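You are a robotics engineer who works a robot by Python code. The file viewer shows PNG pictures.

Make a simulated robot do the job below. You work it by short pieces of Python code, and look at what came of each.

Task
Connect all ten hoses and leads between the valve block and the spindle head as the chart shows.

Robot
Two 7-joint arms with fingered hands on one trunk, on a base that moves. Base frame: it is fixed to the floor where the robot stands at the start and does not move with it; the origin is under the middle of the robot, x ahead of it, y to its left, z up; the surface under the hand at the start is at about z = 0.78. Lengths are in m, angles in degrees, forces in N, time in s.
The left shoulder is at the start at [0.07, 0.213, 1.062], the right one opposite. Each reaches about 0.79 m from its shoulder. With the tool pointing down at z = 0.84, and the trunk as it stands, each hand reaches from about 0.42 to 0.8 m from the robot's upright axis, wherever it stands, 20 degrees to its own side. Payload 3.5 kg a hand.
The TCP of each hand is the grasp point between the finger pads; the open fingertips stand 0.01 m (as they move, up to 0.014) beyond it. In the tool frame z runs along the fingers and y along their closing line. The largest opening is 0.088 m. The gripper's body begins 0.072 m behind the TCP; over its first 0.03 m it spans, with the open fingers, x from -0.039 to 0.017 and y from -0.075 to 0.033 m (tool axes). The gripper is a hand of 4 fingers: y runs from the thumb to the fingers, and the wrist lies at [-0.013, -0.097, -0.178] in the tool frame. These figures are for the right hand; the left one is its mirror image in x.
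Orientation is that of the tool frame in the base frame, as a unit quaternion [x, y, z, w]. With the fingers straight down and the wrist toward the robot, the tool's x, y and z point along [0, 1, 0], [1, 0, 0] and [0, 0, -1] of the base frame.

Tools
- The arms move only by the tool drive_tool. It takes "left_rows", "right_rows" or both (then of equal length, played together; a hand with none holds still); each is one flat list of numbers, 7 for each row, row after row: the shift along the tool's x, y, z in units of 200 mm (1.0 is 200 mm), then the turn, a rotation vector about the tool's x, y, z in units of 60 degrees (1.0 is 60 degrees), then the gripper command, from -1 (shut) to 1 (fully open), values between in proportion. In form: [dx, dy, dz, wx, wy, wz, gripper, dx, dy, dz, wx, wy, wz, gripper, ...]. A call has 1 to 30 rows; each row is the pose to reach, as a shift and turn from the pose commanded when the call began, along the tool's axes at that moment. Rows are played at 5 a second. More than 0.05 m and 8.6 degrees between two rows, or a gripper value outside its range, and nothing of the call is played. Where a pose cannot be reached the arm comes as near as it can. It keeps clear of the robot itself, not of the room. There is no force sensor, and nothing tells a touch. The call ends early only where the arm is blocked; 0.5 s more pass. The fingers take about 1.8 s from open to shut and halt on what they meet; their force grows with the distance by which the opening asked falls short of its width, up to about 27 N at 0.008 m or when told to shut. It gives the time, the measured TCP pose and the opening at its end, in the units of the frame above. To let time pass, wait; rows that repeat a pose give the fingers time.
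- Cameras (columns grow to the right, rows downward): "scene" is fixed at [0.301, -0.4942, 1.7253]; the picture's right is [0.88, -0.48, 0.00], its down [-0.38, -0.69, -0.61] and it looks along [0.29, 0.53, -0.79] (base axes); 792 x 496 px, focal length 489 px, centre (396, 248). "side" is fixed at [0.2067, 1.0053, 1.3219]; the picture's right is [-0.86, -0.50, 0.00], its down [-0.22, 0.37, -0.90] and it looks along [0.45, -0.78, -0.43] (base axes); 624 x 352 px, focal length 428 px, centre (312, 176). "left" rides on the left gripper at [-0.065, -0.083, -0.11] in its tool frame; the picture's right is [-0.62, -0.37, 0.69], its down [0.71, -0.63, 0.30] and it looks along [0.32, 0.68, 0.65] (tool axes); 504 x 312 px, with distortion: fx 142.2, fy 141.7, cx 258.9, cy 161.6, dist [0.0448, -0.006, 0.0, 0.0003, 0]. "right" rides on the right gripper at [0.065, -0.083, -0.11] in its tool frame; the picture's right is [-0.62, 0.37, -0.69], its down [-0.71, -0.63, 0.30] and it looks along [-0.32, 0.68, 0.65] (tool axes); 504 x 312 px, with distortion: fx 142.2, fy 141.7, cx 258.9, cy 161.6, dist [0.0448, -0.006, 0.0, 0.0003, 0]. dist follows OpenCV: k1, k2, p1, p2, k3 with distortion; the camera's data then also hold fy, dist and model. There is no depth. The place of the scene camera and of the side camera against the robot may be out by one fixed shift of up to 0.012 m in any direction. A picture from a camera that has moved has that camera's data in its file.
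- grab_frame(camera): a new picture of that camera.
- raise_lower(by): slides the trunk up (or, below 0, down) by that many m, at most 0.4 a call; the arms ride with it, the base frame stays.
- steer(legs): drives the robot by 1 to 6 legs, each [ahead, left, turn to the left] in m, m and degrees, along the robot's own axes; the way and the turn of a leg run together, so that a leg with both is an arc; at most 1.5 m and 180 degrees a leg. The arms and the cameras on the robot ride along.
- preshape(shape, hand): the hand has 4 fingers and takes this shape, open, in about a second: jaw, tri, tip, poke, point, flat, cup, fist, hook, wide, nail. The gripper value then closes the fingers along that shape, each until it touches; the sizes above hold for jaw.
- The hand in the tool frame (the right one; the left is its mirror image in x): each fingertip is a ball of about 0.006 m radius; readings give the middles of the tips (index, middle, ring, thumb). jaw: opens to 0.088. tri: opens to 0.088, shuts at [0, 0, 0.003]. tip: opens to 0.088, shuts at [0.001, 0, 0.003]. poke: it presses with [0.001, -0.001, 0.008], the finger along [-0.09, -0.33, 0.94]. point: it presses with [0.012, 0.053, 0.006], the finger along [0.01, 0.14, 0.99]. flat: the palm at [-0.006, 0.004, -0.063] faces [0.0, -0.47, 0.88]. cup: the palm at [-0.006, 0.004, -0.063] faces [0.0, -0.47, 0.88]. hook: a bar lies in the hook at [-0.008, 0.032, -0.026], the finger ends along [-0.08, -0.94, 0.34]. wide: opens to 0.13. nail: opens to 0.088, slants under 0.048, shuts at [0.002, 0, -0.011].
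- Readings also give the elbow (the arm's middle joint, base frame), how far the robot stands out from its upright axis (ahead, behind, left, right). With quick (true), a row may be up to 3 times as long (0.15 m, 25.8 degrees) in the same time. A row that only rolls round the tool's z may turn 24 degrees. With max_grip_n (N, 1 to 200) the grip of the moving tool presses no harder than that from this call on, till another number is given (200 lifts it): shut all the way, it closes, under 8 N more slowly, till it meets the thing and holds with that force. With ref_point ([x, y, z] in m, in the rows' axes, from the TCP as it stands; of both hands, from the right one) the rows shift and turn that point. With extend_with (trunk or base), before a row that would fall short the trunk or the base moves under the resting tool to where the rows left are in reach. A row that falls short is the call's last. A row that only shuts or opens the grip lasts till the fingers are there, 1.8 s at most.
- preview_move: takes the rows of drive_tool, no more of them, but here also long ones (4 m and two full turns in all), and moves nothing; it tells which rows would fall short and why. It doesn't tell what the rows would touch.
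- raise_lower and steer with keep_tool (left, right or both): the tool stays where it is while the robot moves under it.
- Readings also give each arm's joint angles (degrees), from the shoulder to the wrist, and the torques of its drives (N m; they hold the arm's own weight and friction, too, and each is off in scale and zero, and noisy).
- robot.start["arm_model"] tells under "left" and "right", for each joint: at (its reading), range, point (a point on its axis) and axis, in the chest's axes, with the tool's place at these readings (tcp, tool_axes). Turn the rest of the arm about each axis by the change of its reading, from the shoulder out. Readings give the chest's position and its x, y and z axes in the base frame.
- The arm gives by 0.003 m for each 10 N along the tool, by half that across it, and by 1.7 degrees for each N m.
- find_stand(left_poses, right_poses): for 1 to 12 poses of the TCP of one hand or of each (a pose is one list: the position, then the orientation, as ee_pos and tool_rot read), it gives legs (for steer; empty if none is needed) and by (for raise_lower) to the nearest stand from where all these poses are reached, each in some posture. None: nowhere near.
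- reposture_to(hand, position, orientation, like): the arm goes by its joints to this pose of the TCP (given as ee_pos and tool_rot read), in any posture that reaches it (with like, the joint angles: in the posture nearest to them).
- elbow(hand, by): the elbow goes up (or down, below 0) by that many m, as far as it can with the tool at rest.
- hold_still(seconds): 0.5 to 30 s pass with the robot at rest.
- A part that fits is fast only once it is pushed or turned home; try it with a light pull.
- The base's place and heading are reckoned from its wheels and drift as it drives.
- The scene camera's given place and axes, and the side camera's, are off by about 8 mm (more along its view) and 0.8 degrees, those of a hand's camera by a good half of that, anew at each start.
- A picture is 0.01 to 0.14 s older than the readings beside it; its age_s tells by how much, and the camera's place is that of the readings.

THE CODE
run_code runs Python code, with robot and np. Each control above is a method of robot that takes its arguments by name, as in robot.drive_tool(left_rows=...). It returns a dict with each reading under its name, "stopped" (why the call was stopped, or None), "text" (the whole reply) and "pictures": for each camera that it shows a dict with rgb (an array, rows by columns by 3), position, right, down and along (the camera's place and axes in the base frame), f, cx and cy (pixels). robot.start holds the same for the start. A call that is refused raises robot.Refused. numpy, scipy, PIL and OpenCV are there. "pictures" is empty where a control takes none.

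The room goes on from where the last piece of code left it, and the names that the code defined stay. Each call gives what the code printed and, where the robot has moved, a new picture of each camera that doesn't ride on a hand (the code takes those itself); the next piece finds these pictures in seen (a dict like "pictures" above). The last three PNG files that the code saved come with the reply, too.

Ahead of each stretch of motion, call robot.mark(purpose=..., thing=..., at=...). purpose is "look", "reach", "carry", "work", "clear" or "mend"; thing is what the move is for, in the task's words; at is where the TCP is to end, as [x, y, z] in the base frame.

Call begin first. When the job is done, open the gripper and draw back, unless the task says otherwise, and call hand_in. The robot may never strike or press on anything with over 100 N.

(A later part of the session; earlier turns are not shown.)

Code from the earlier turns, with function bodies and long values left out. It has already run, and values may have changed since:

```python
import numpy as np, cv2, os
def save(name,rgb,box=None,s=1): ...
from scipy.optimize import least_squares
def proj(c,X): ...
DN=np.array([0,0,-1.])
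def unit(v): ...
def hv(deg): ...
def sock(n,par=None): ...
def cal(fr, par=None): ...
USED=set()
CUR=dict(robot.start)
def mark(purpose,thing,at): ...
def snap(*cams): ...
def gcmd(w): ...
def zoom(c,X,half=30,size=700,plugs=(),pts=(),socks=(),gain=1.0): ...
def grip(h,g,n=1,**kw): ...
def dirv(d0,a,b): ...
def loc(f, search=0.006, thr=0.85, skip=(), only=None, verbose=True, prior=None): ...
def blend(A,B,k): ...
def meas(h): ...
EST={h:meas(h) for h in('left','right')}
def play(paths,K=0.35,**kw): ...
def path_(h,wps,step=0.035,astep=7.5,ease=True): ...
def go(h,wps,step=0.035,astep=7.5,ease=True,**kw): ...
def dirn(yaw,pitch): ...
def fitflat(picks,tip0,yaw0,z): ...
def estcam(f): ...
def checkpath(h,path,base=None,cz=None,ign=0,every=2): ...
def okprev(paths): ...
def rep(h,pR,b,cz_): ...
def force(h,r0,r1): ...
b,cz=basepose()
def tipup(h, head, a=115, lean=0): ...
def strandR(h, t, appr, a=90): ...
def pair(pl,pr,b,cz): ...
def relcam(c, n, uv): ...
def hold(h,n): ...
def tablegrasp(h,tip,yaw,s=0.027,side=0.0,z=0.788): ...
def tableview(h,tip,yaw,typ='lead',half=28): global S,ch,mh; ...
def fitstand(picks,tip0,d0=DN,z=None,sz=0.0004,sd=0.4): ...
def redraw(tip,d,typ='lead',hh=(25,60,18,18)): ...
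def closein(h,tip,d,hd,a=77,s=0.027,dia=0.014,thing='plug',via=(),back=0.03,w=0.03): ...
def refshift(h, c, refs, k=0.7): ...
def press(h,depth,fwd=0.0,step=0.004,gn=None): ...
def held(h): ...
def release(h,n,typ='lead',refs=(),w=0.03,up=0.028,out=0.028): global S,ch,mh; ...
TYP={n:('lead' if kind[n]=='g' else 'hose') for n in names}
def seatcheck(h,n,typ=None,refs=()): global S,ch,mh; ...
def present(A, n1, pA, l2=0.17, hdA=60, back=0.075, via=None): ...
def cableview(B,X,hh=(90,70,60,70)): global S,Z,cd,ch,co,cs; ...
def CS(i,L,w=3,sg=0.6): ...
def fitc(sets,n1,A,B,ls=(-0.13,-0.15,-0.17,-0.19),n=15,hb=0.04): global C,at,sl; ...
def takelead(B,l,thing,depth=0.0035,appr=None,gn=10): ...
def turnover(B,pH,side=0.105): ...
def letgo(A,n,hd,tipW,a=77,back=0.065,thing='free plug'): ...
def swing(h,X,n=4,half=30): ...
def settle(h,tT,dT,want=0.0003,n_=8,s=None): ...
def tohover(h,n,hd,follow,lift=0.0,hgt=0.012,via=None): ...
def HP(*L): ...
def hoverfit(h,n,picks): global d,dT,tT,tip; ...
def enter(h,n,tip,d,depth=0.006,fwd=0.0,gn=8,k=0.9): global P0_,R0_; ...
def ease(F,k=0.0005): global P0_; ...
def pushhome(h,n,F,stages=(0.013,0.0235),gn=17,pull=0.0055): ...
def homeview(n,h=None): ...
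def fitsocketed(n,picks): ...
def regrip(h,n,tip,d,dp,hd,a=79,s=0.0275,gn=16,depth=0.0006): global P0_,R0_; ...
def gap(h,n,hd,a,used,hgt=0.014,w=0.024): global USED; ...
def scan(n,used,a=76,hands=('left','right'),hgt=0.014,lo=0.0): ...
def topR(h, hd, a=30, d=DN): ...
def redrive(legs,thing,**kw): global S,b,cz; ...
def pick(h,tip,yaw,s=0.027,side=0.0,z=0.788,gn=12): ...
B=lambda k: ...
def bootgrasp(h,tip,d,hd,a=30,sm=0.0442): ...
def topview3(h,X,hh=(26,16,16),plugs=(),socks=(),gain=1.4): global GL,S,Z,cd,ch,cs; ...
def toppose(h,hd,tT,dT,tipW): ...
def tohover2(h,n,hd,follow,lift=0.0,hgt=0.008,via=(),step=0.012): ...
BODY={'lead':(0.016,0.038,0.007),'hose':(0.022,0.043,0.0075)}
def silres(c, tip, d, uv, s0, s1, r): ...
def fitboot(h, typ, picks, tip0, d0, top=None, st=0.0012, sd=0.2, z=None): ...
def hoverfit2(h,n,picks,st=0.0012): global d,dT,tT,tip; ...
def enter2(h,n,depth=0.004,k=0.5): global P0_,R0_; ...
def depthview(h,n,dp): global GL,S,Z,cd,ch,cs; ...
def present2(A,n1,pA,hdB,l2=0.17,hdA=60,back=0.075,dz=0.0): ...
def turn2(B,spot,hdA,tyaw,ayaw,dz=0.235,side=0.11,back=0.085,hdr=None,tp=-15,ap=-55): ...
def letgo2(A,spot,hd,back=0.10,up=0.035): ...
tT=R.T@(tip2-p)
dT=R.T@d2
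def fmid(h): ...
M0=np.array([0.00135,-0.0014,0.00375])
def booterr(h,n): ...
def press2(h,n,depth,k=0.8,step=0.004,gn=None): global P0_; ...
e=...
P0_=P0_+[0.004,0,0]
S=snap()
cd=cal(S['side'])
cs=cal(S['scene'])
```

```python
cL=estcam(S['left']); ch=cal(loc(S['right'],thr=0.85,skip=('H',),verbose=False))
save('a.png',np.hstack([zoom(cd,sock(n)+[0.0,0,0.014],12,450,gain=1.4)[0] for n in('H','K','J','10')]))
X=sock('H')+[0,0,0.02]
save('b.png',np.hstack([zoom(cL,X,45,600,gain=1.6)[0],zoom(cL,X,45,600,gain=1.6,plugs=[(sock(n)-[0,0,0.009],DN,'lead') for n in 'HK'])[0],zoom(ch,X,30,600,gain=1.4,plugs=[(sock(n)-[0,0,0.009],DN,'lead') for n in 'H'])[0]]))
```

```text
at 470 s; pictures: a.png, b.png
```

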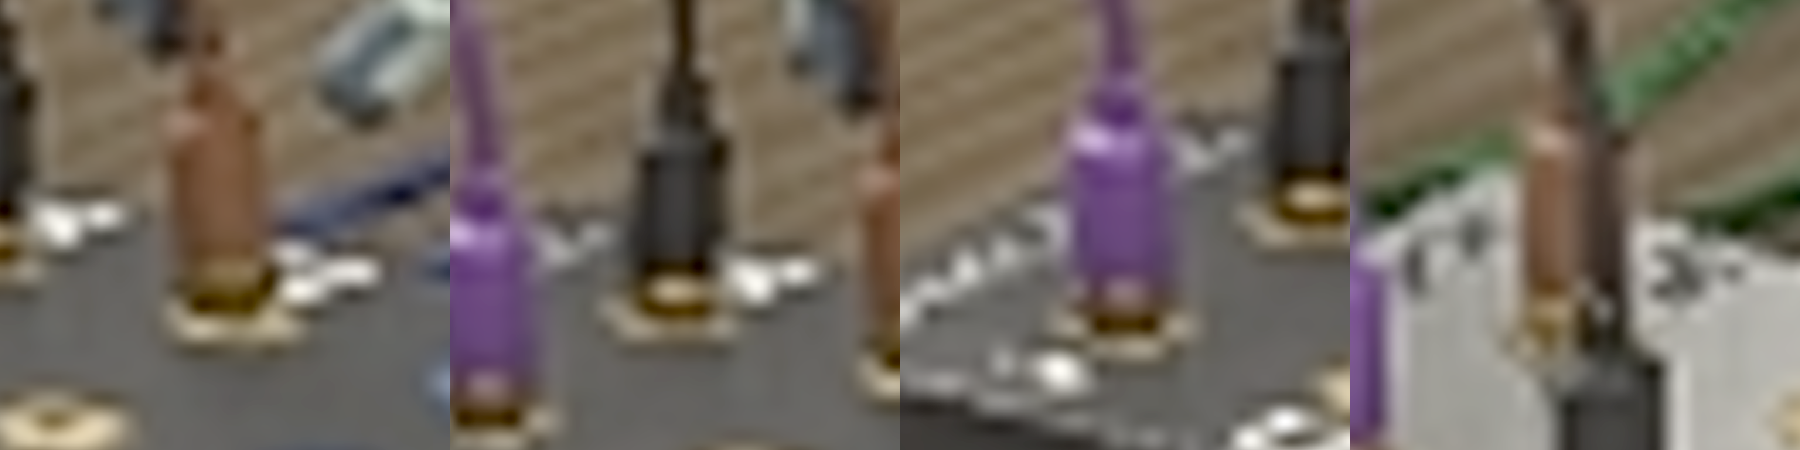

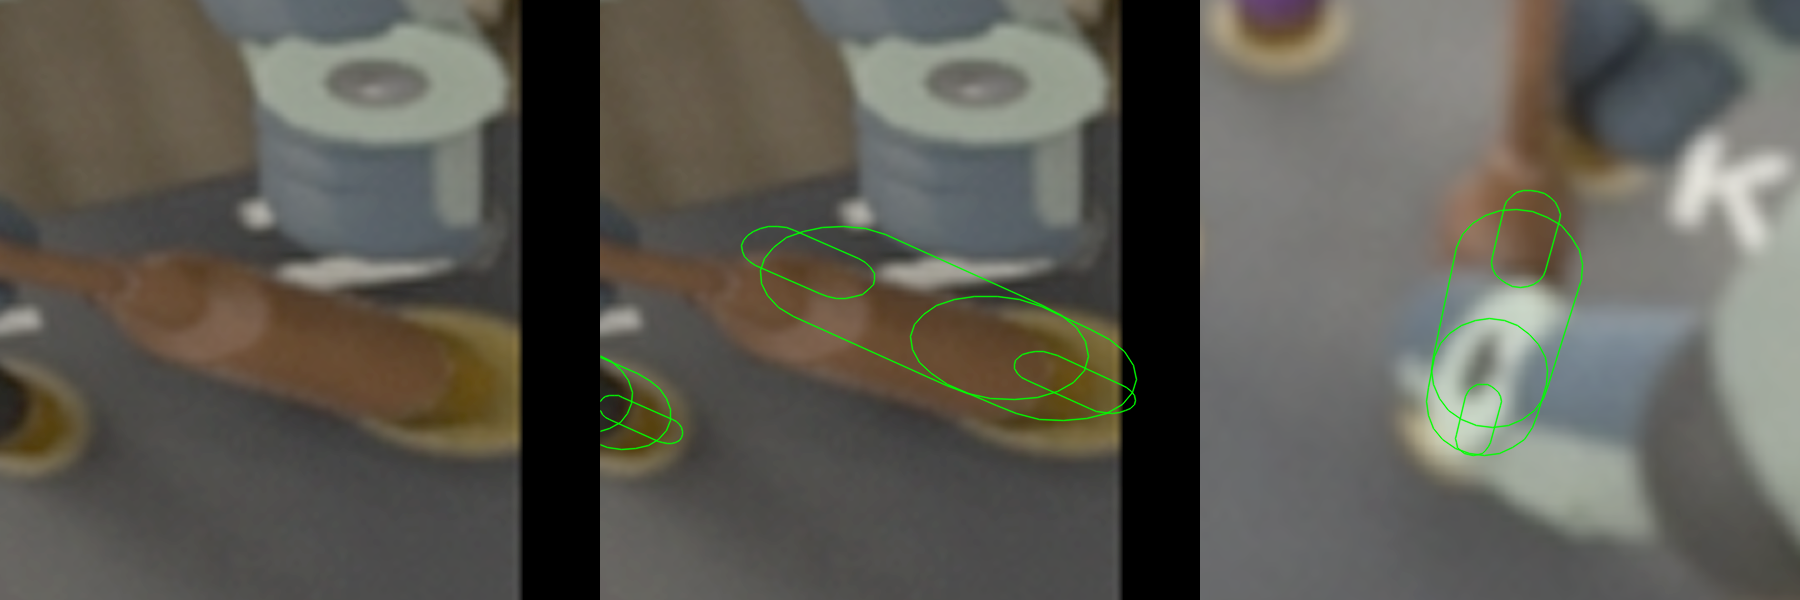

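```python
USED.discard('H')
zL=zoom(cL,X,45,600)[1]; zh=zoom(ch,X,30,600)[1]; zd=zoom(cd,sock('H')+[0,0,0.014],12,450)[1]
cd2=relcam(cd,'H',zd((232,322)))
pk=[(cL,0.047,zL((150,292)),2.0),(cL,0.038,zL((192,310)),2.0),(ch,0.038,zh((305,222)),0.8),(ch,0.047,zh((322,170)),1.2),(cd2,0.038,zd((213,118)),0.5),(cd2,0.016,zd((225,262)),0.5)]
def fitin(n,picks,dp0=0.006):
    def res(x):
        d_=dirv(DN,x[1],x[2]); t_=sock(n)+x[0]*d_; r=[]
        for c,s,uv,sg in picks: r+=list((proj(c,t_-s*d_)[0]-uv)/sg)
        return np.array(r)
    s=least_squares(res,[dp0,0,0],x_scale=[.001,.02,.02]); d_=dirv(DN,*s.x[1:]); print('depth %.1f'%(s.x[0]*1000),'d',d_.round(3),s.fun.round(1)); return sock(n)+s.x[0]*d_,d_
tip,d=fitin('H',pk)
for a in (12,18,24):
    pg,Rg=bootgrasp('right',tip,unit(d+DN),82,a); print(a,pair(EST['left'],(pg,Rg),b,cz)[0],pair((np.array([0.765,0.065,1.03]),EST['left'][1]),(pg,Rg),b,cz)[0],rep('right',(pg-[0,0,0.004],Rg),b,cz))
print(EST['right'][0],pg)
```

```text
depth 6.9 d [-0.101 -0.094 -0.99 ] [-1.1 -1.1  0.9 -0.9 -0.1  0.  -0.9 -0.6 -0.1  0.7  0.1  0.3]
12 L m46 e0.000 R m33 e0.000 gap 0.020 cam/cam L m49 e0.000 R m33 e0.000 gap 0.035 cam/cam m33 -0.007 idx2/K
18 L m46 e0.000 R m32 e0.000 gap 0.029 cam/cam L m49 e0.000 R m32 e0.000 gap 0.049 cam/cam m33 -0.010 idx2/K
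24 L m46 e0.000 R m31 e0.000 gap 0.040 cam/cam L m49 e0.000 R m31 e0.000 gap 0.064 cam/cam m32 -0.009 idx2/K
[0.6752 0.0107 0.9416] [0.6768 0.0139 0.9394]
at 470 s; pictures: none, as the robot has not moved
```

```python
pg,Rg=bootgrasp('right',tip,d,82,12,sm=0.0440); Rg=topR('right',82,16); pg=tip-0.046*d-Rg@np.array([0,0,0.003])
mark('mend','brown plug in socket H',pg); go('right',[(pg,Rg,gcmd(0.018))],step=0.006,astep=6,K=0.35)
grip('right',gcmd(0.001),n=2,max_grip_n=6); print(CUR['right_fingertips'])
p,R=EST['right']; M0=fmid('right'); dT=R.T@DN; tT=M0+0.046*dT; P0_=sock('H')-R@tT; R0_=dict(CUR)
print(booterr('right','H')*1000)
mark('work','plug into socket H',P0_-[0,0,0.009])
F,dep=press('right',0.012); print(booterr('right','H')*1000)
F,e=press2('right','H',0.020)
depthview('right','H',0.009)
```

```text
right at [0.6792 0.0166 0.936 ] err mm [ 0.2  0.3 -2. ] deg [-0.1  0.1  0.2] open 0.0191 q [111  27  84 100  71  16  -4] t 471.8
right open 0.0 tips [[0.0076, 0.0025, 0.0035], [0.0008, -0.0074, 0.0023]] t 473.5
[[0.0076, 0.0025, 0.0035], [-0.0069, 0.0063, 0.0013], [-0.0207, -0.0057, -0.0487], [0.0008, -0.0074, 0.0023]]
[ 2.5858  6.3672 -6.1977]
cmd 12 force [-2.8 -1.1 -6.1] depth [-1.5 -2.6  7.6] open 0.0 [[8.1, 1.8, 3.3], [-7.7, 6.7, 2.3], [0.5, -6.5, 3.2]] t 474.4
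[ 1.8907  2.503  -8.2874]
cmd 20 force [ -3.2  -1.  -16.5] depth [-2.5 -3.1  9.3] open 0.0 [[8.1, 1.8, 3.3], [-7.2, 6.0, 2.2], [0.5, -6.5, 3.2]] t 475.4
   boot off / tip depth mm [ 1.3  1.1 -9.9]
at 475 s; pictures: scene, side, a.png
```

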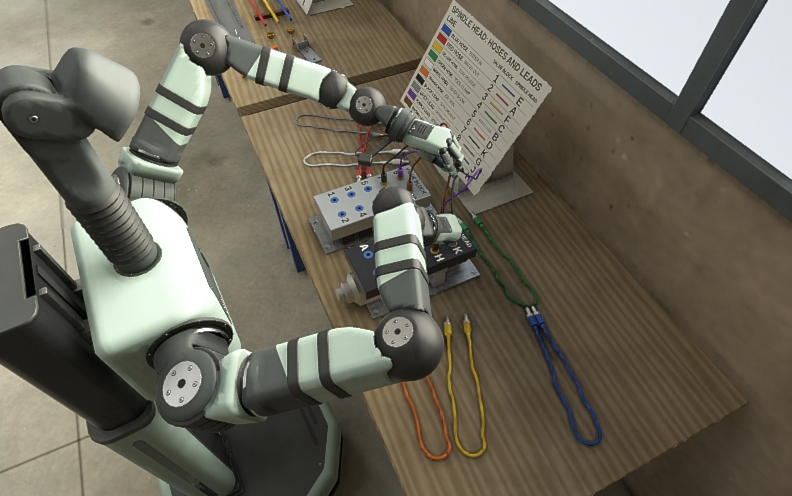

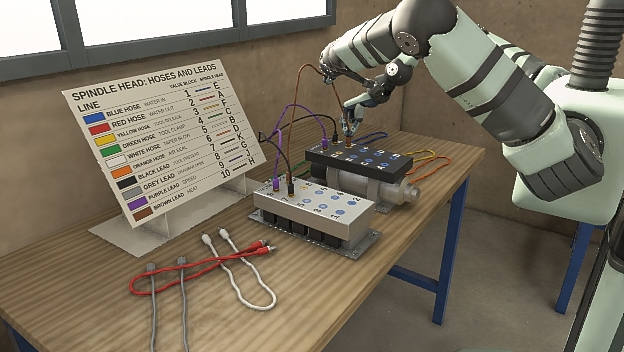

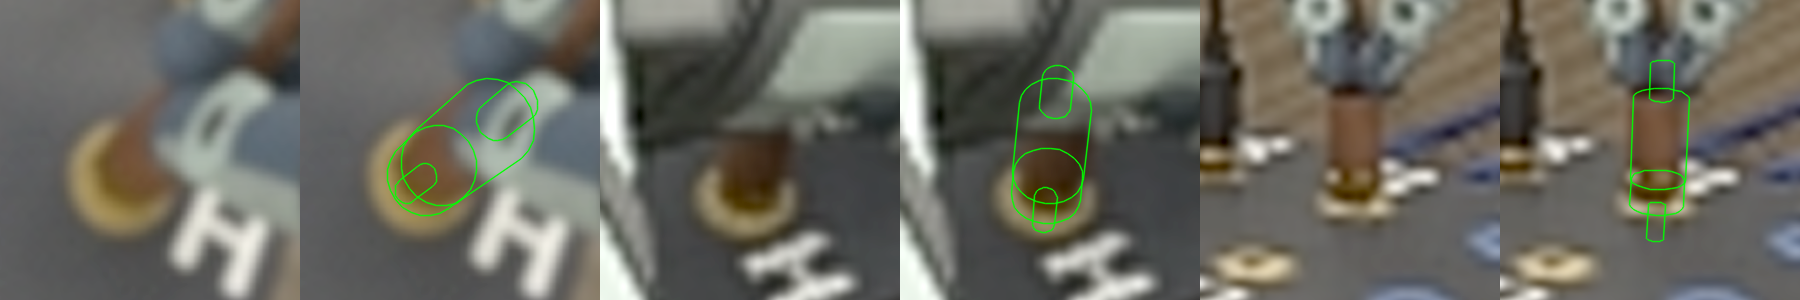

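```python
P0_=P0_+[-0.0005,0,0]
F,e=press2('right','H',0.027); depthview('right','H',0.009); import shutil; shutil.copy('a.png','b.png')
F,e=press2('right','H',0.033); depthview('right','H',0.009)
```

```text
cmd 27 force [ -4.2  -1.2 -23.6] depth [-3.  -2.9 11.5] open 0.0 [[8.1, 1.8, 3.3], [-7.8, 6.2, 2.0], [0.5, -6.5, 3.2]] t 475.9
   boot off / tip depth mm [  0.2  -0.1 -12.1]
cmd 33 force [ -3.7  -0.3 -31.7] depth [-2.9 -3.3 13. ] open 0.0 [[8.1, 1.8, 3.3], [-7.0, 6.2, -0.3], [2.8, -7.2, 2.9]] t 476.7
   boot off / tip depth mm [ -0.3   1.5 -12.6]
at 477 s; pictures: scene, side, b.png, a.png
```

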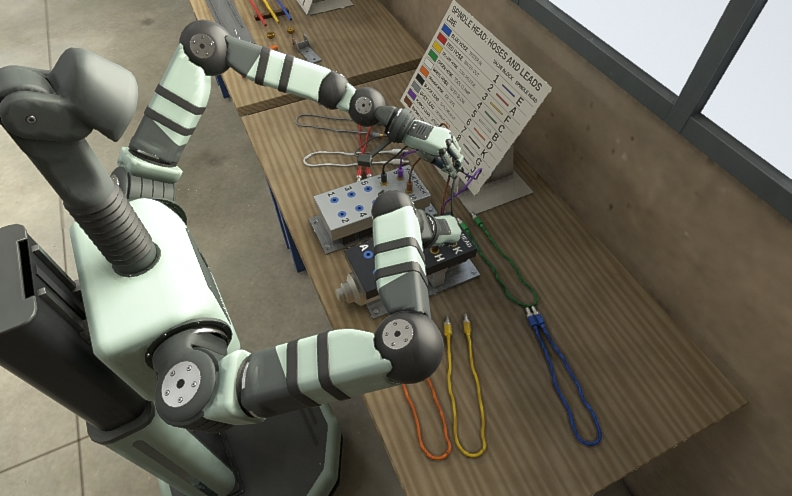

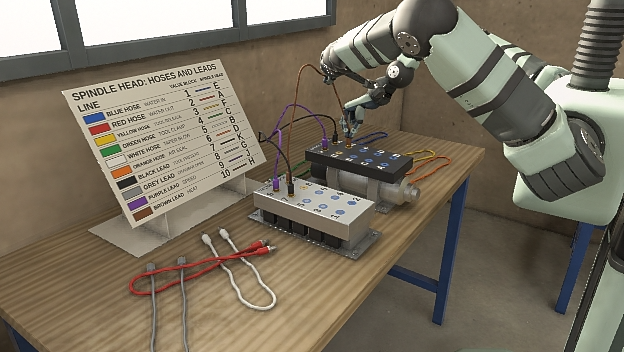

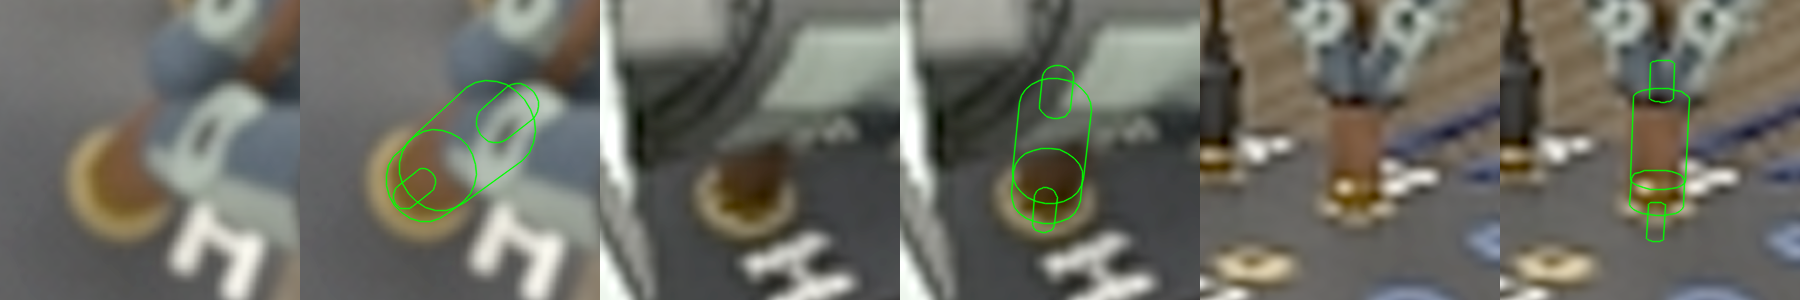

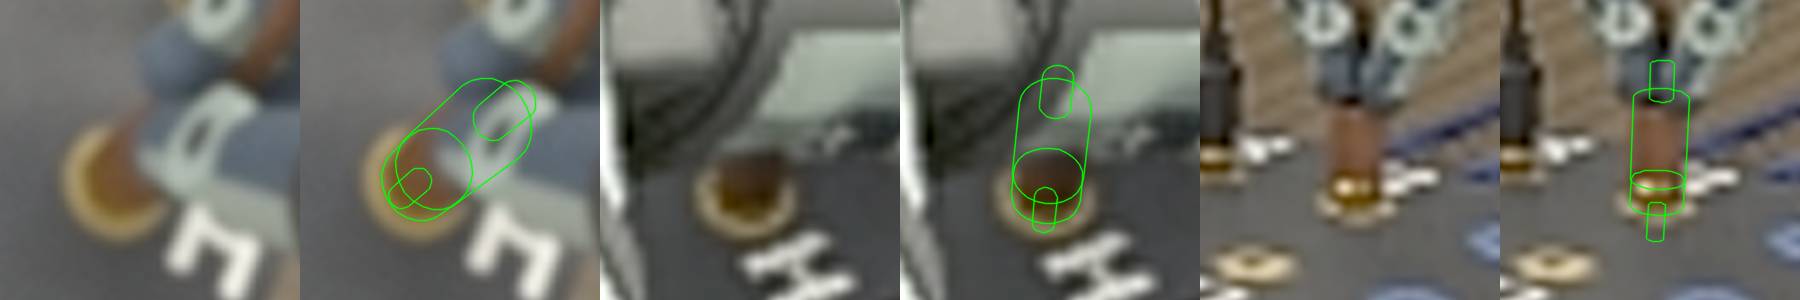

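```python
P0_=P0_+[0.002,0.002,0]
F,dep=press('right',0.005,step=0.008); print(booterr('right','H')*1000)
depthview('right','H',0.009)
```

```text
cmd 5 force [-1.1 -0.5  7.3] depth [-0.9 -1.3  5.9] open 0.0 [[8.4, 2.8, 4.0], [-7.5, 6.8, 1.2], [1.9, -6.1, 2.6]] t 477.9
[ 0.617   0.9586 -5.9705]
at 478 s; pictures: scene, side, a.png
```

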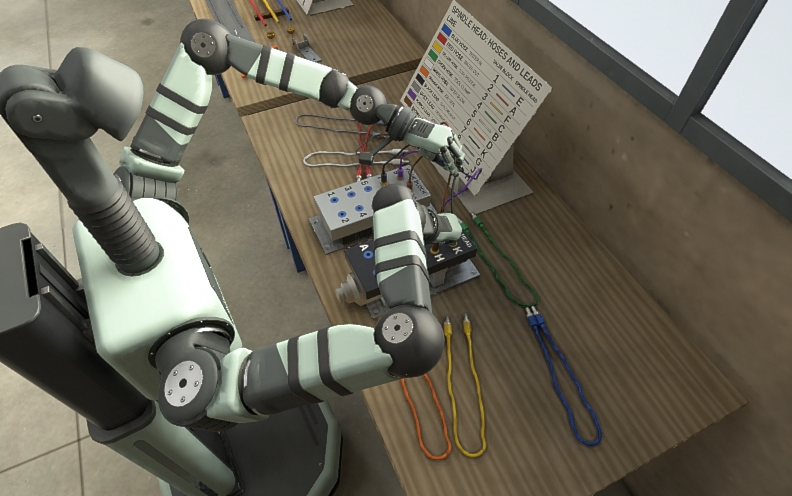

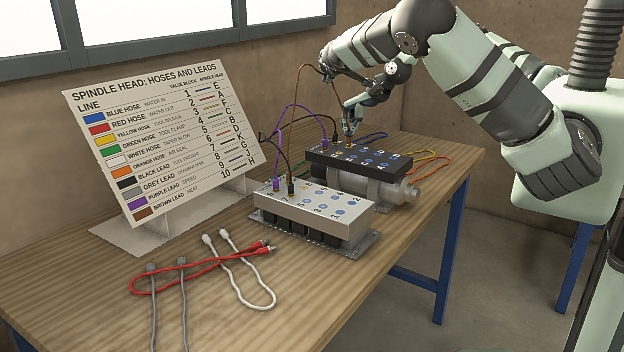

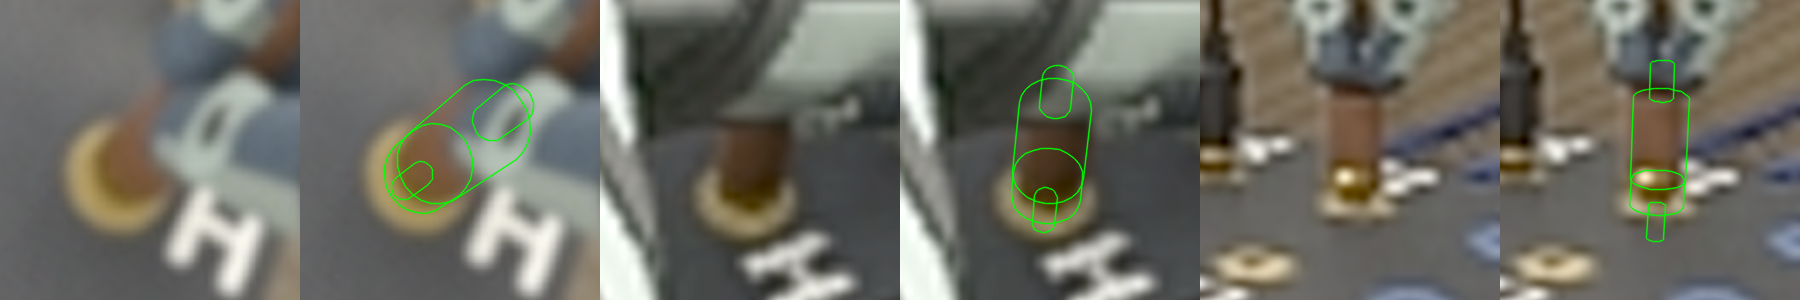

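```python
pB,RB=EST['left']; pN=np.array([0.752,0.060,1.025]); print(pair((pN,RB),EST['right'],b,cz)[0], np.linalg.norm(pB-sock('H')-[0,0,0.038]),np.linalg.norm(pN-sock('H')-[0,0,0.038]))
mark('mend','slack for the brown lead',pN); go('left',[(pN,RB,None)],step=0.02); print(CUR['left_fingertips'], force('right',R0_,CUR)[0])
mark('work','plug into socket H',P0_-[0,0,0.009])
P0_=P0_+[-0.001,-0.001,0]
F,e=press2('right','H',0.016,step=0.006); F,e=press2('right','H',0.024); depthview('right','H',0.009); shutil.copy('a.png','b.png')
F,dep=press('right',0.006,step=0.008); print(booterr('right','H')*1000)
depthview('right','H',0.009)
```

```text
L m50 e0.000 R m32 e0.000 gap 0.048 cam/cam 0.15908267959388853 0.1275909841303701
left at [0.7524 0.0613 1.0257] err mm [0.4 1.3 0.7] deg [-0.   0.1  0. ] open 0.0 q [130  19  34  88 -21  -3 -66] t 479.2
[[-0.0072, 0.0003, 0.0038], [0.008, -0.0033, 0.0009], [0.0205, -0.0042, -0.0548], [-0.0009, -0.0027, 0.002]] [1.4 2.5 1.5]
cmd 16 force [ 0.8  3.2 -7.8] depth [-1.9 -0.3 10.9] open 0.0 [[7.3, 1.4, 2.5], [-8.0, 6.4, 1.6], [0.7, -7.6, 2.6]] t 480.1
   boot off / tip depth mm [  0.1  -1.5 -11. ]
cmd 24 force [ -1.1   4.  -16.6] depth [-2.6  0.  11.9] open 0.0 [[7.3, 1.4, 2.5], [-8.3, 6.1, 1.1], [0.7, -7.6, 2.6]] t 481.2
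   boot off / tip depth mm [  0.6  -0.7 -11.9]
cmd 6 force [1.3 2.1 8. ] depth [ 0.1 -2.4  8.4] open 0.0 [[7.8, 3.5, 3.3], [-8.1, 7.5, 2.8], [0.7, -7.6, 2.6]] t 482.3
[-1.2103  1.9089 -8.9464]
at 482 s; pictures: scene, side, b.png, a.png
```

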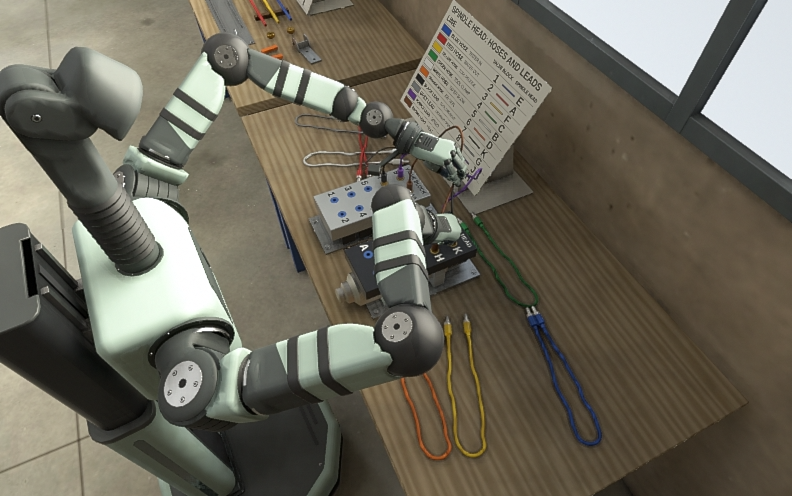

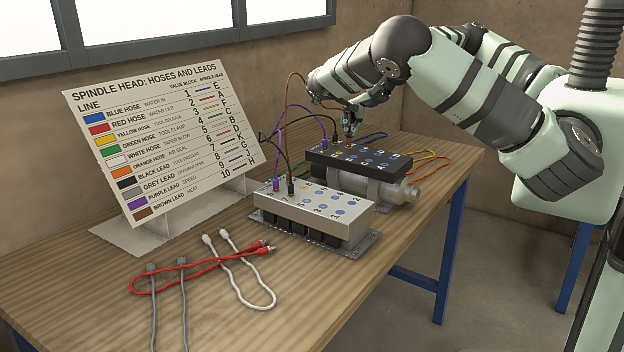

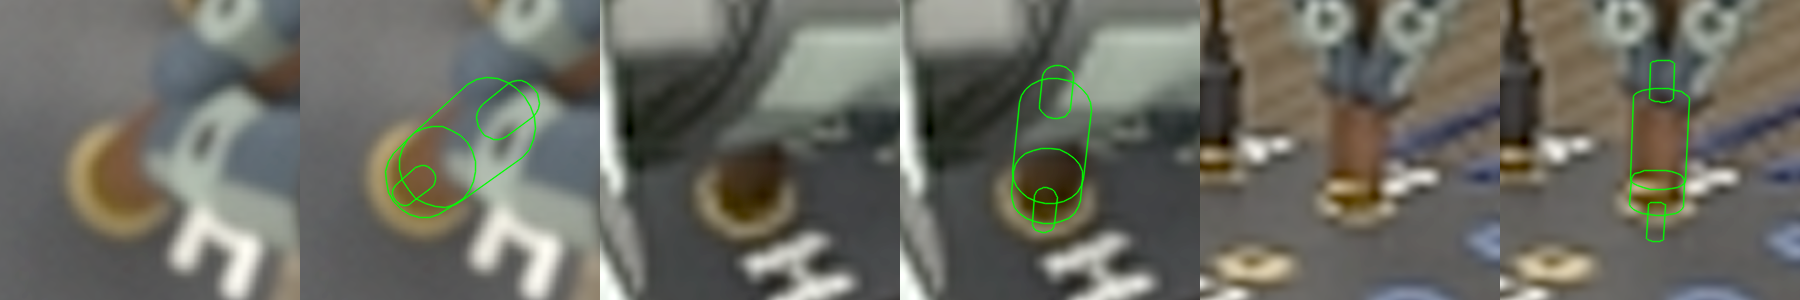

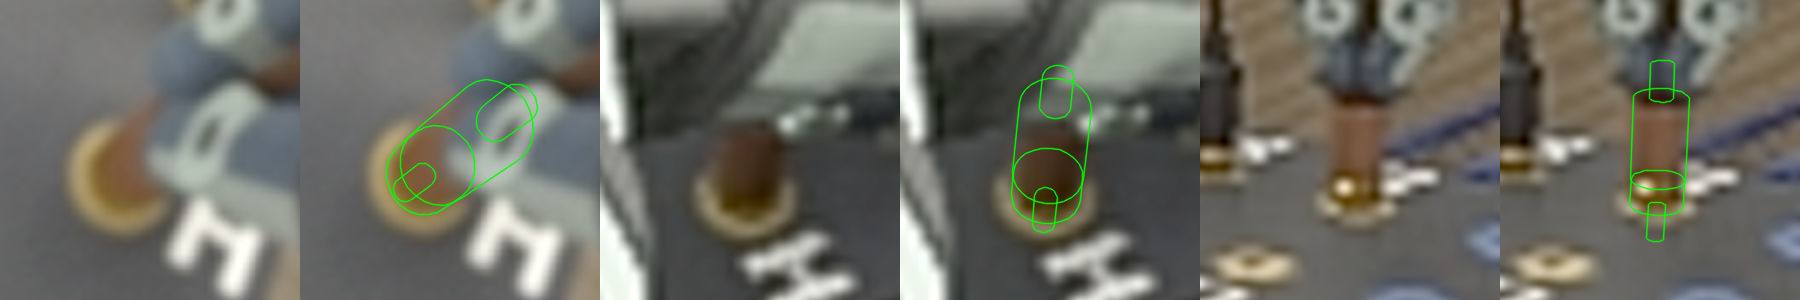

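```python
USED.add('H')
S=snap(); cd=cal(S['side']); cs=cal(S['scene'])
Xr=np.array([0.685,0.39,0.788]); z1=zoom(cd,Xr,25,700,gain=1.3); z2=zoom(cs,Xr,20,700,gain=1.3); save('a.png',np.hstack([z1[0],z2[0]]))
def hosegrasp(h,tip,d,hd,a=30): return bootgrasp(h,tip,d,hd,a,sm=0.0495)
for bx in (0.119,0.08,0.04):
    bb=np.array([bx,b[1],0])
    print('base',bx)
    print(' R@A',[(hd,rep('right',hosegrasp('right',sock('A')-[0,0,0.015],DN,hd,25),bb,cz)) for hd in (20,40,60,80)])
    print(' L@2',[(hd,rep('left',hosegrasp('left',sock('2')-[0,0,0.015],DN,hd,25),bb,cz)) for hd in (-60,-80,-95)])
    print(' L up',[(hd,rep('left',(sock('A')+[0.02,0,0.565],tipup('left',hd,92)),bb,cz)) for hd in (-40,-60,-75)])
    print(' L pick',rep('left',tablegrasp('left',np.array([0.65,0.385,0.788]),-130,0.0325),bb,cz), rep('left',(np.array([0.72,0.6,1.25]),tipup('left',-50,92)),bb,cz))
    print(' R hold',rep('right',(sock('2')+[0.06,-0.03,0.17],strandR('right',dirn(145,-15),dirn(55,-55))),bb,cz))
```

```text
base 0.119
 R@A [(20, 'm2 0.062 th2/spindle'), (40, 'm12 0.062 th2/spindle'), (60, 'm14 0.062 th2/spindle'), (80, 'm11 0.062 th2/spindle')]
 L@2 [(-60, 'm1 0.062 th2/valve'), (-80, 'm5 0.062 th2/valve'), (-95, 'm10 0.062 th2/valve')]
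 L up [(-40, 'm0 0.463 palm3/chart'), (-60, 'm12 0.448 palm3/chart'), (-75, 'm20 0.434 palm3/chart')]
 L pick m51 0.032 th2/table m37 0.254 th2/chart
 R hold m31 0.128 idx/7
base 0.08
 R@A [(20, 'm2 0.062 th2/spindle'), (40, 'm12 0.062 th2/spindle'), (60, 'm21 0.062 th2/spindle'), (80, 'm19 0.062 th2/spindle')]
 L@2 [(-60, 'm10 0.062 th2/valve'), (-80, 'm14 0.062 th2/valve'), (-95, 'm19 0.062 th2/valve')]
 L up [(-40, 'm4 0.463 palm3/chart'), (-60, 'm16 0.448 palm3/chart'), (-75, 'm22 0.434 palm3/chart')]
 L pick m57 0.032 th2/table m36 0.254 th2/chart
 R hold m36 0.128 idx/7
base 0.04
 R@A [(20, 'm1 0.062 th2/spindle'), (40, 'm13 0.062 th2/spindle'), (60, 'm26 0.062 th2/spindle'), (80, 'm28 0.062 th2/spindle')]
 L@2 [(-60, 'm20 0.062 th2/valve'), (-80, 'm23 0.062 th2/valve'), (-95, 'm29 0.062 th2/valve')]
 L up [(-40, 'm10 0.463 palm3/chart'), (-60, 'm19 0.448 palm3/chart'), (-75, 'm25 0.434 palm3/chart')]
 L pick m57 0.032 th2/table X 0.254 th2/chart
 R hold m33 0.128 idx/7
at 482 s; pictures: a.png
```

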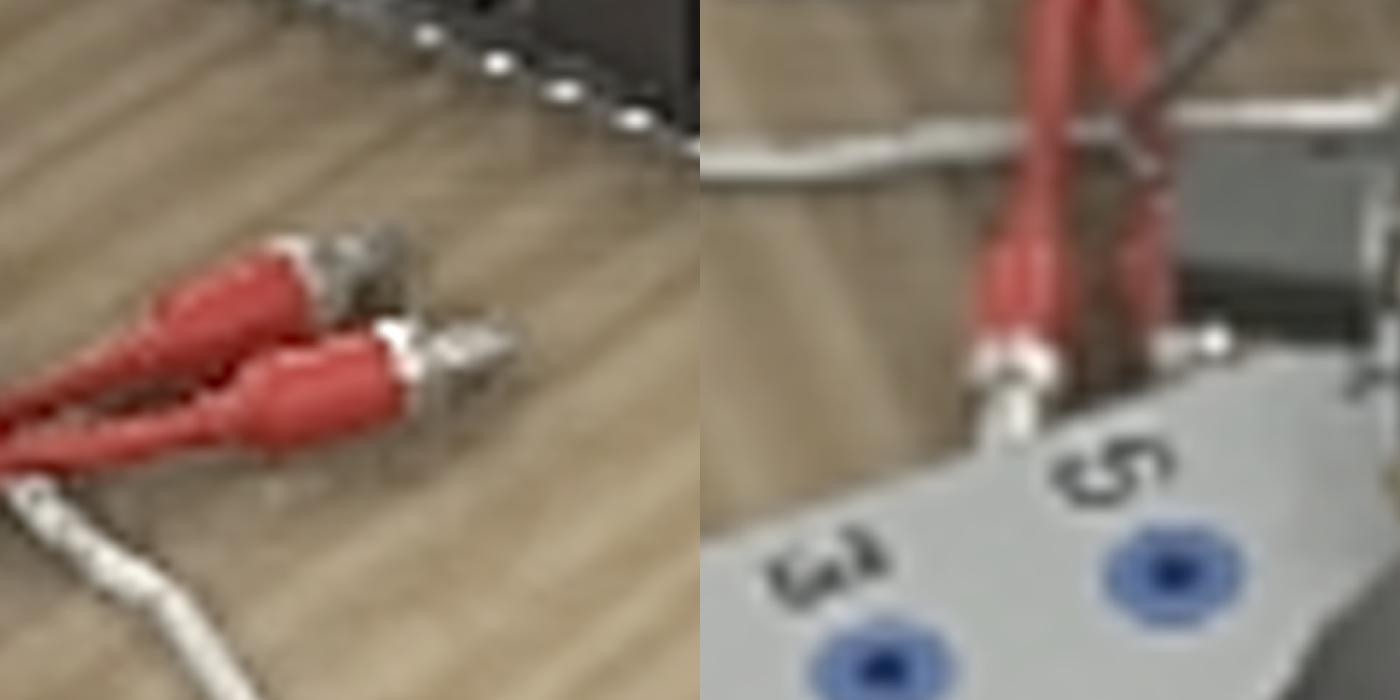

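```python
def P2(*L): return [((cd,cs)[i],s,(z1,z2)[i][1]((x-700*i,y)),sg) for i,s,x,y,sg in L]
pk1=P2((0,0.0,515,340,0.7),(0,0.022,400,370,0.5),(0,0.043,250,405,0.5),(0,0.053,190,424,0.7),(1,0.022,1017,338,0.5),(1,0.043,1030,235,0.6),(1,None,1010,420,0.5))
t1,d1=fitstand(pk1,Xr,d0=hv(-130),sd=1); tr1,y1=fitflat(pk1,t1,-130,0.7885)
pk2=P2((0,0.0,405,248,0.9),(0,0.022,298,280,0.5),(0,0.043,175,325,0.5),(0,0.053,130,352,0.7),(1,0.022,1172,335,0.9))
tr2,y2=fitflat(pk2,Xr,-120,0.7885)
c1=tr1-0.0325*hv(y1); c2=tr2-0.0325*hv(y2); print(c1,c2,(c2-c1)@hv(y1+90),(c2-c1)@hv(y1))
save('a.png',np.hstack([zoom(c,Xr,k,500,gain=1.3,plugs=[(tr1,hv(y1),'hose'),(tr2,hv(y2),'hose')])[0] for c,k in((cd,25),(cs,20))]))
```

```text
res [ 0.  -0.4 -0.6 -2.8 -0.3  0.3 -0.6  0.  -0.8 -1.   1.8 -1.2  1.9  0.9] sd mm [1.2 0.9 1.5] deg [2.5 2.9] tip [0.6669 0.3748 0.7886] d [-0.511 -0.858 -0.049] lean 87
flat [   0.6665    0.3748 -123.2155] [-0.1 -0.5 -2.8  0.2  0.1  0.3 -0.2  0.  -0.5  2.6 -0.2  2.9  0.8]
flat [   0.6948    0.3609 -113.4424] [ 0.9 -0.7 -0.3  0.7  0.4  0.8 -1.   0.   1.2  1.1]
[0.6843 0.402  0.7885] [0.7077 0.3907 0.7885] 0.025776554668616364 -0.003394684740504188
at 482 s; pictures: a.png
```

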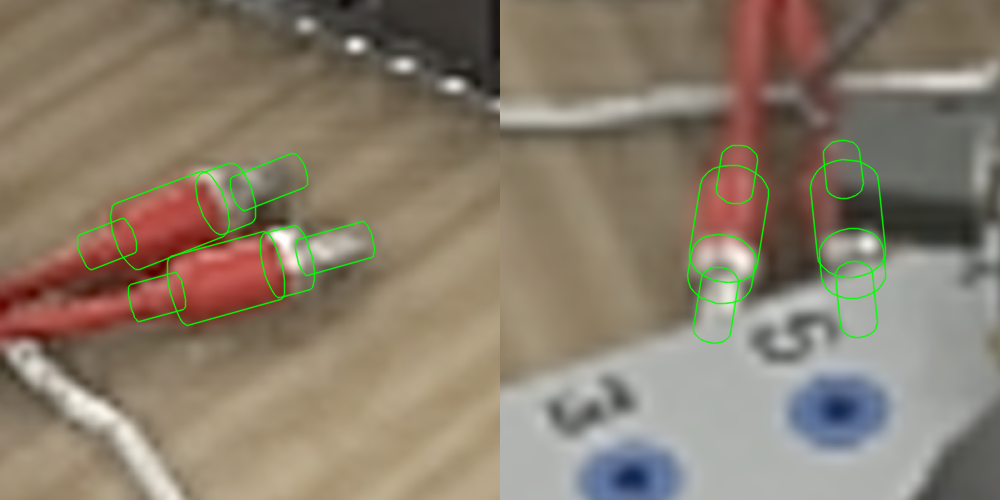

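```python
pA,RA=EST['right']; pB,RB=EST['left']
mark('clear','brown lead',pA+[-0.03,-0.08,0.08]); grip('right',gcmd(0.022))
RW=topR('right',60,25); pW=sock('A')+[-0.03,-0.13,0.13]
pa=path_('right',[(pA+[-0.004,-0.02,0.012],RA,None),(pA+[-0.04,-0.08,0.06],None,None),(pW,RW,gcmd(0.03))],step=0.025)
pN=pB+[0.025,0.012,-0.012]; pb=path_('left',[(pN,RB,None)],step=0.012)
P={'left':pb,'right':pa}; checkpath('right',pa,ign=11)
if okprev(P):
    play(P); grip('left',gcmd(0.035))
    pB,RB=EST['left']; go('left',[(pB-0.04*RB[:,2],RB,None),(pB-0.09*RB[:,2]+[-0.02,0,0.02],RB,None)],step=0.025)
```

```text
right open 0.0214 tips [[0.0067, 0.0176, 0.0045], [-0.0004, -0.0178, 0.0032]] t 483.8
right rows 11 min margin 0 ikerr 0.000 closest 0.030 ('th2', 'H', 0)
left at [0.7775 0.0726 1.0133] err mm [0.4 0.2 0.1] deg [-0.   0.1  0.1] open 0.0 q [125  19  34  80 -22  -7 -67] t 486.5
right at [ 0.5172 -0.0583  1.0271] err mm [ 0.3 -1.   0.6] deg [ 0.  -0.1 -0.2] open 0.0282 q [154  38  73 144  75  -6  53] t 486.5
left open 0.0335 tips [[-0.007, 0.023, 0.003], [0.0001, -0.0242, 0.0032]] t 487.6
left at [0.7133 0.1076 1.1037] err mm [-0.3  0.2 -0.1] deg [-0.   0.1  0. ] open 0.034 q [145  27  31  96 -18 -10 -63] t 489.5
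at 490 s; pictures: scene, side
```

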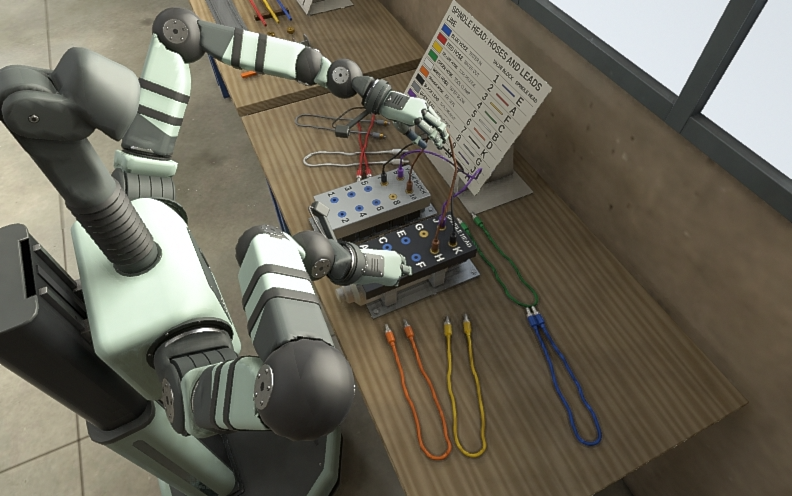

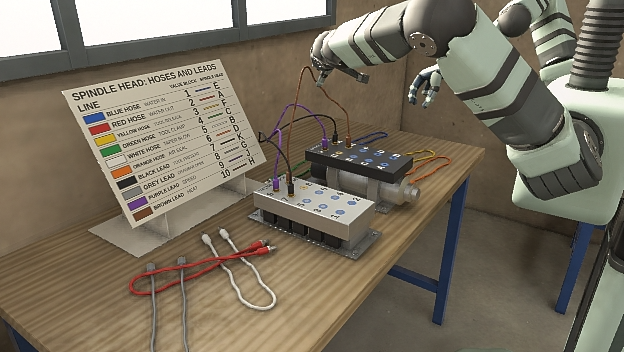

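```python
S=snap(); X=EST['left'][0]
save('a.png',np.hstack([zoom(estcam(S['left']),X,90,600,gain=1.4)[0],zoom(cal(S['side']),X,40,600,gain=1.3)[0],zoom(cal(S['scene']),X,40,600,gain=1.3)[0]]))
save('b.png',np.hstack([cv2.resize(S['left']['rgb'],None,fx=1.7,fy=1.7),cv2.resize(S['right']['rgb'],None,fx=1.7,fy=1.7)]))
```

```text
at 490 s; pictures: a.png, b.png
```

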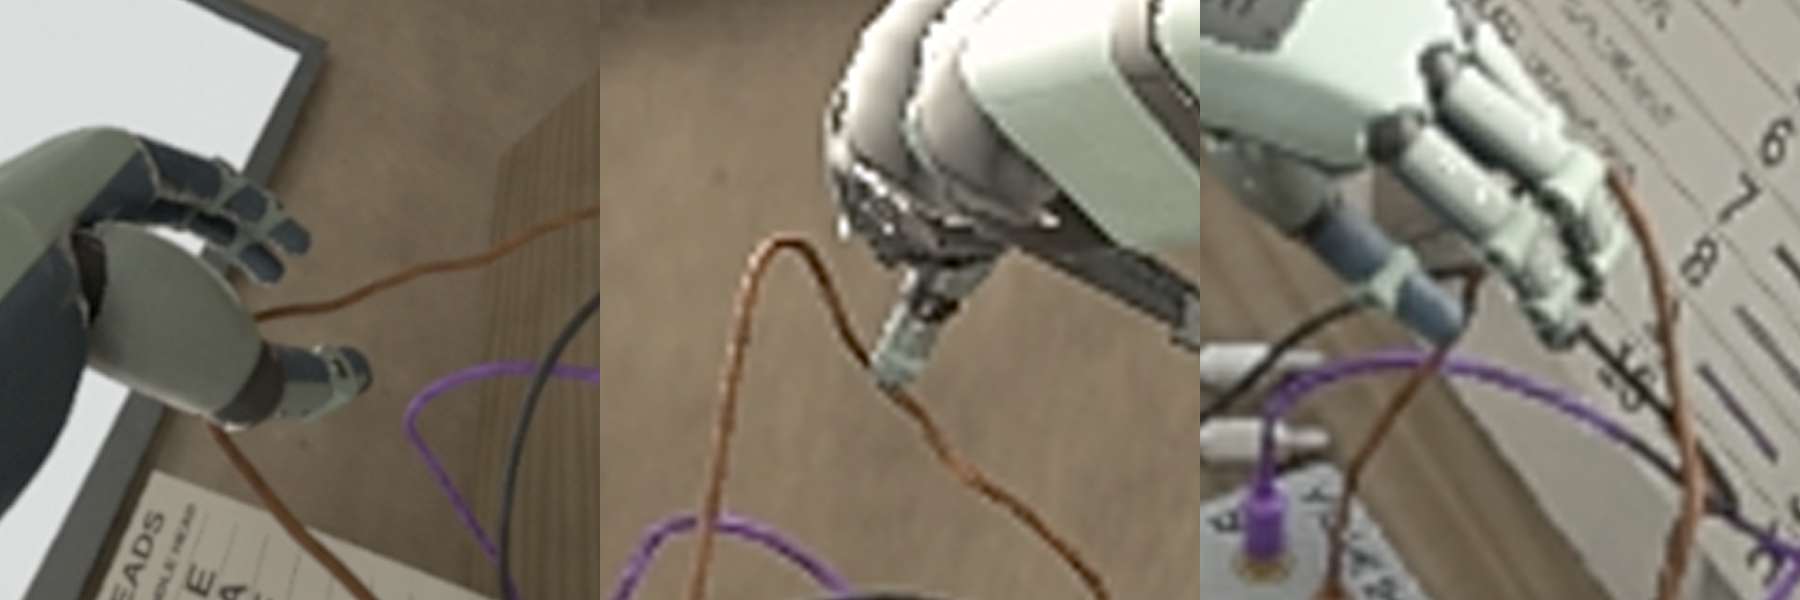

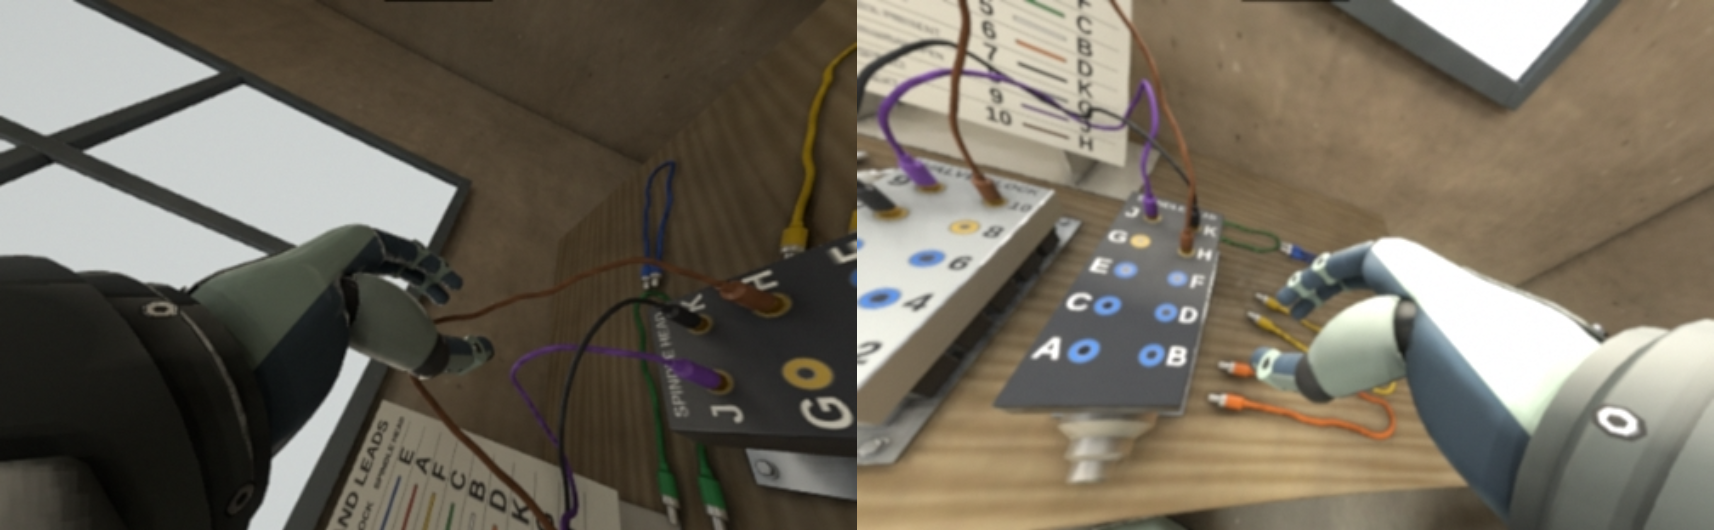

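```python
redrive([[-0.04,0,0]],'red hose')
pg,Rg=tablegrasp('left',tr1,y1,0.0325); hov=pg+[0,0,0.045]
pb=path_('left',[(np.array([0.64,0.22,1.07]),blend(EST['left'],(pg,Rg),0.45)[1],None),(np.array([0.665,0.375,0.95]),Rg,None),(hov,Rg,gcmd(0.026))],step=0.035)
checkpath('left',pb); 
if okprev({'left':pb}):
    mark('reach','red hose',pg); play({'left':pb}); tableview('left',tr1,y1,'hose',half=34)
```

```text
[0.0767, 0.0752, -0.3] [0.0809, 0.0733, 1.0634] 491.6
left [('F', [2.4, 1.0]), ('G', [2.0, 0.9])]
right [('4', [1.6, -0.9]), ('6', [1.4, -0.7]), ('8', [0.8, -0.7]), ('A', [2.4, 0.2]), ('B', [2.3, 0.8]), ('C', [1.9, 0.4]), ('D', [1.8, 0.9]), ('E', [1.3, 0.4]), ('F', [1.5, 1.0]), ('G', [0.9, 0.6])]
(np.float64(0.07656175530277202), np.float64(0.07360353154119789), np.float64(-0.06668854137291606)) 1.0634 [-0.0013  0.0003  0.    ]
left rows 15 min margin 17 ikerr 0.000 closest 0.042 ('idx', 'table', 14)
left at [0.685  0.4028 0.8334] err mm [0.7 0.8 0.4] deg [-0.2  0.   0.2] open 0.0265 q [125  36  11  77  -4 -26 -61] t 495.6
at 496 s; pictures: scene, side, a.png
```

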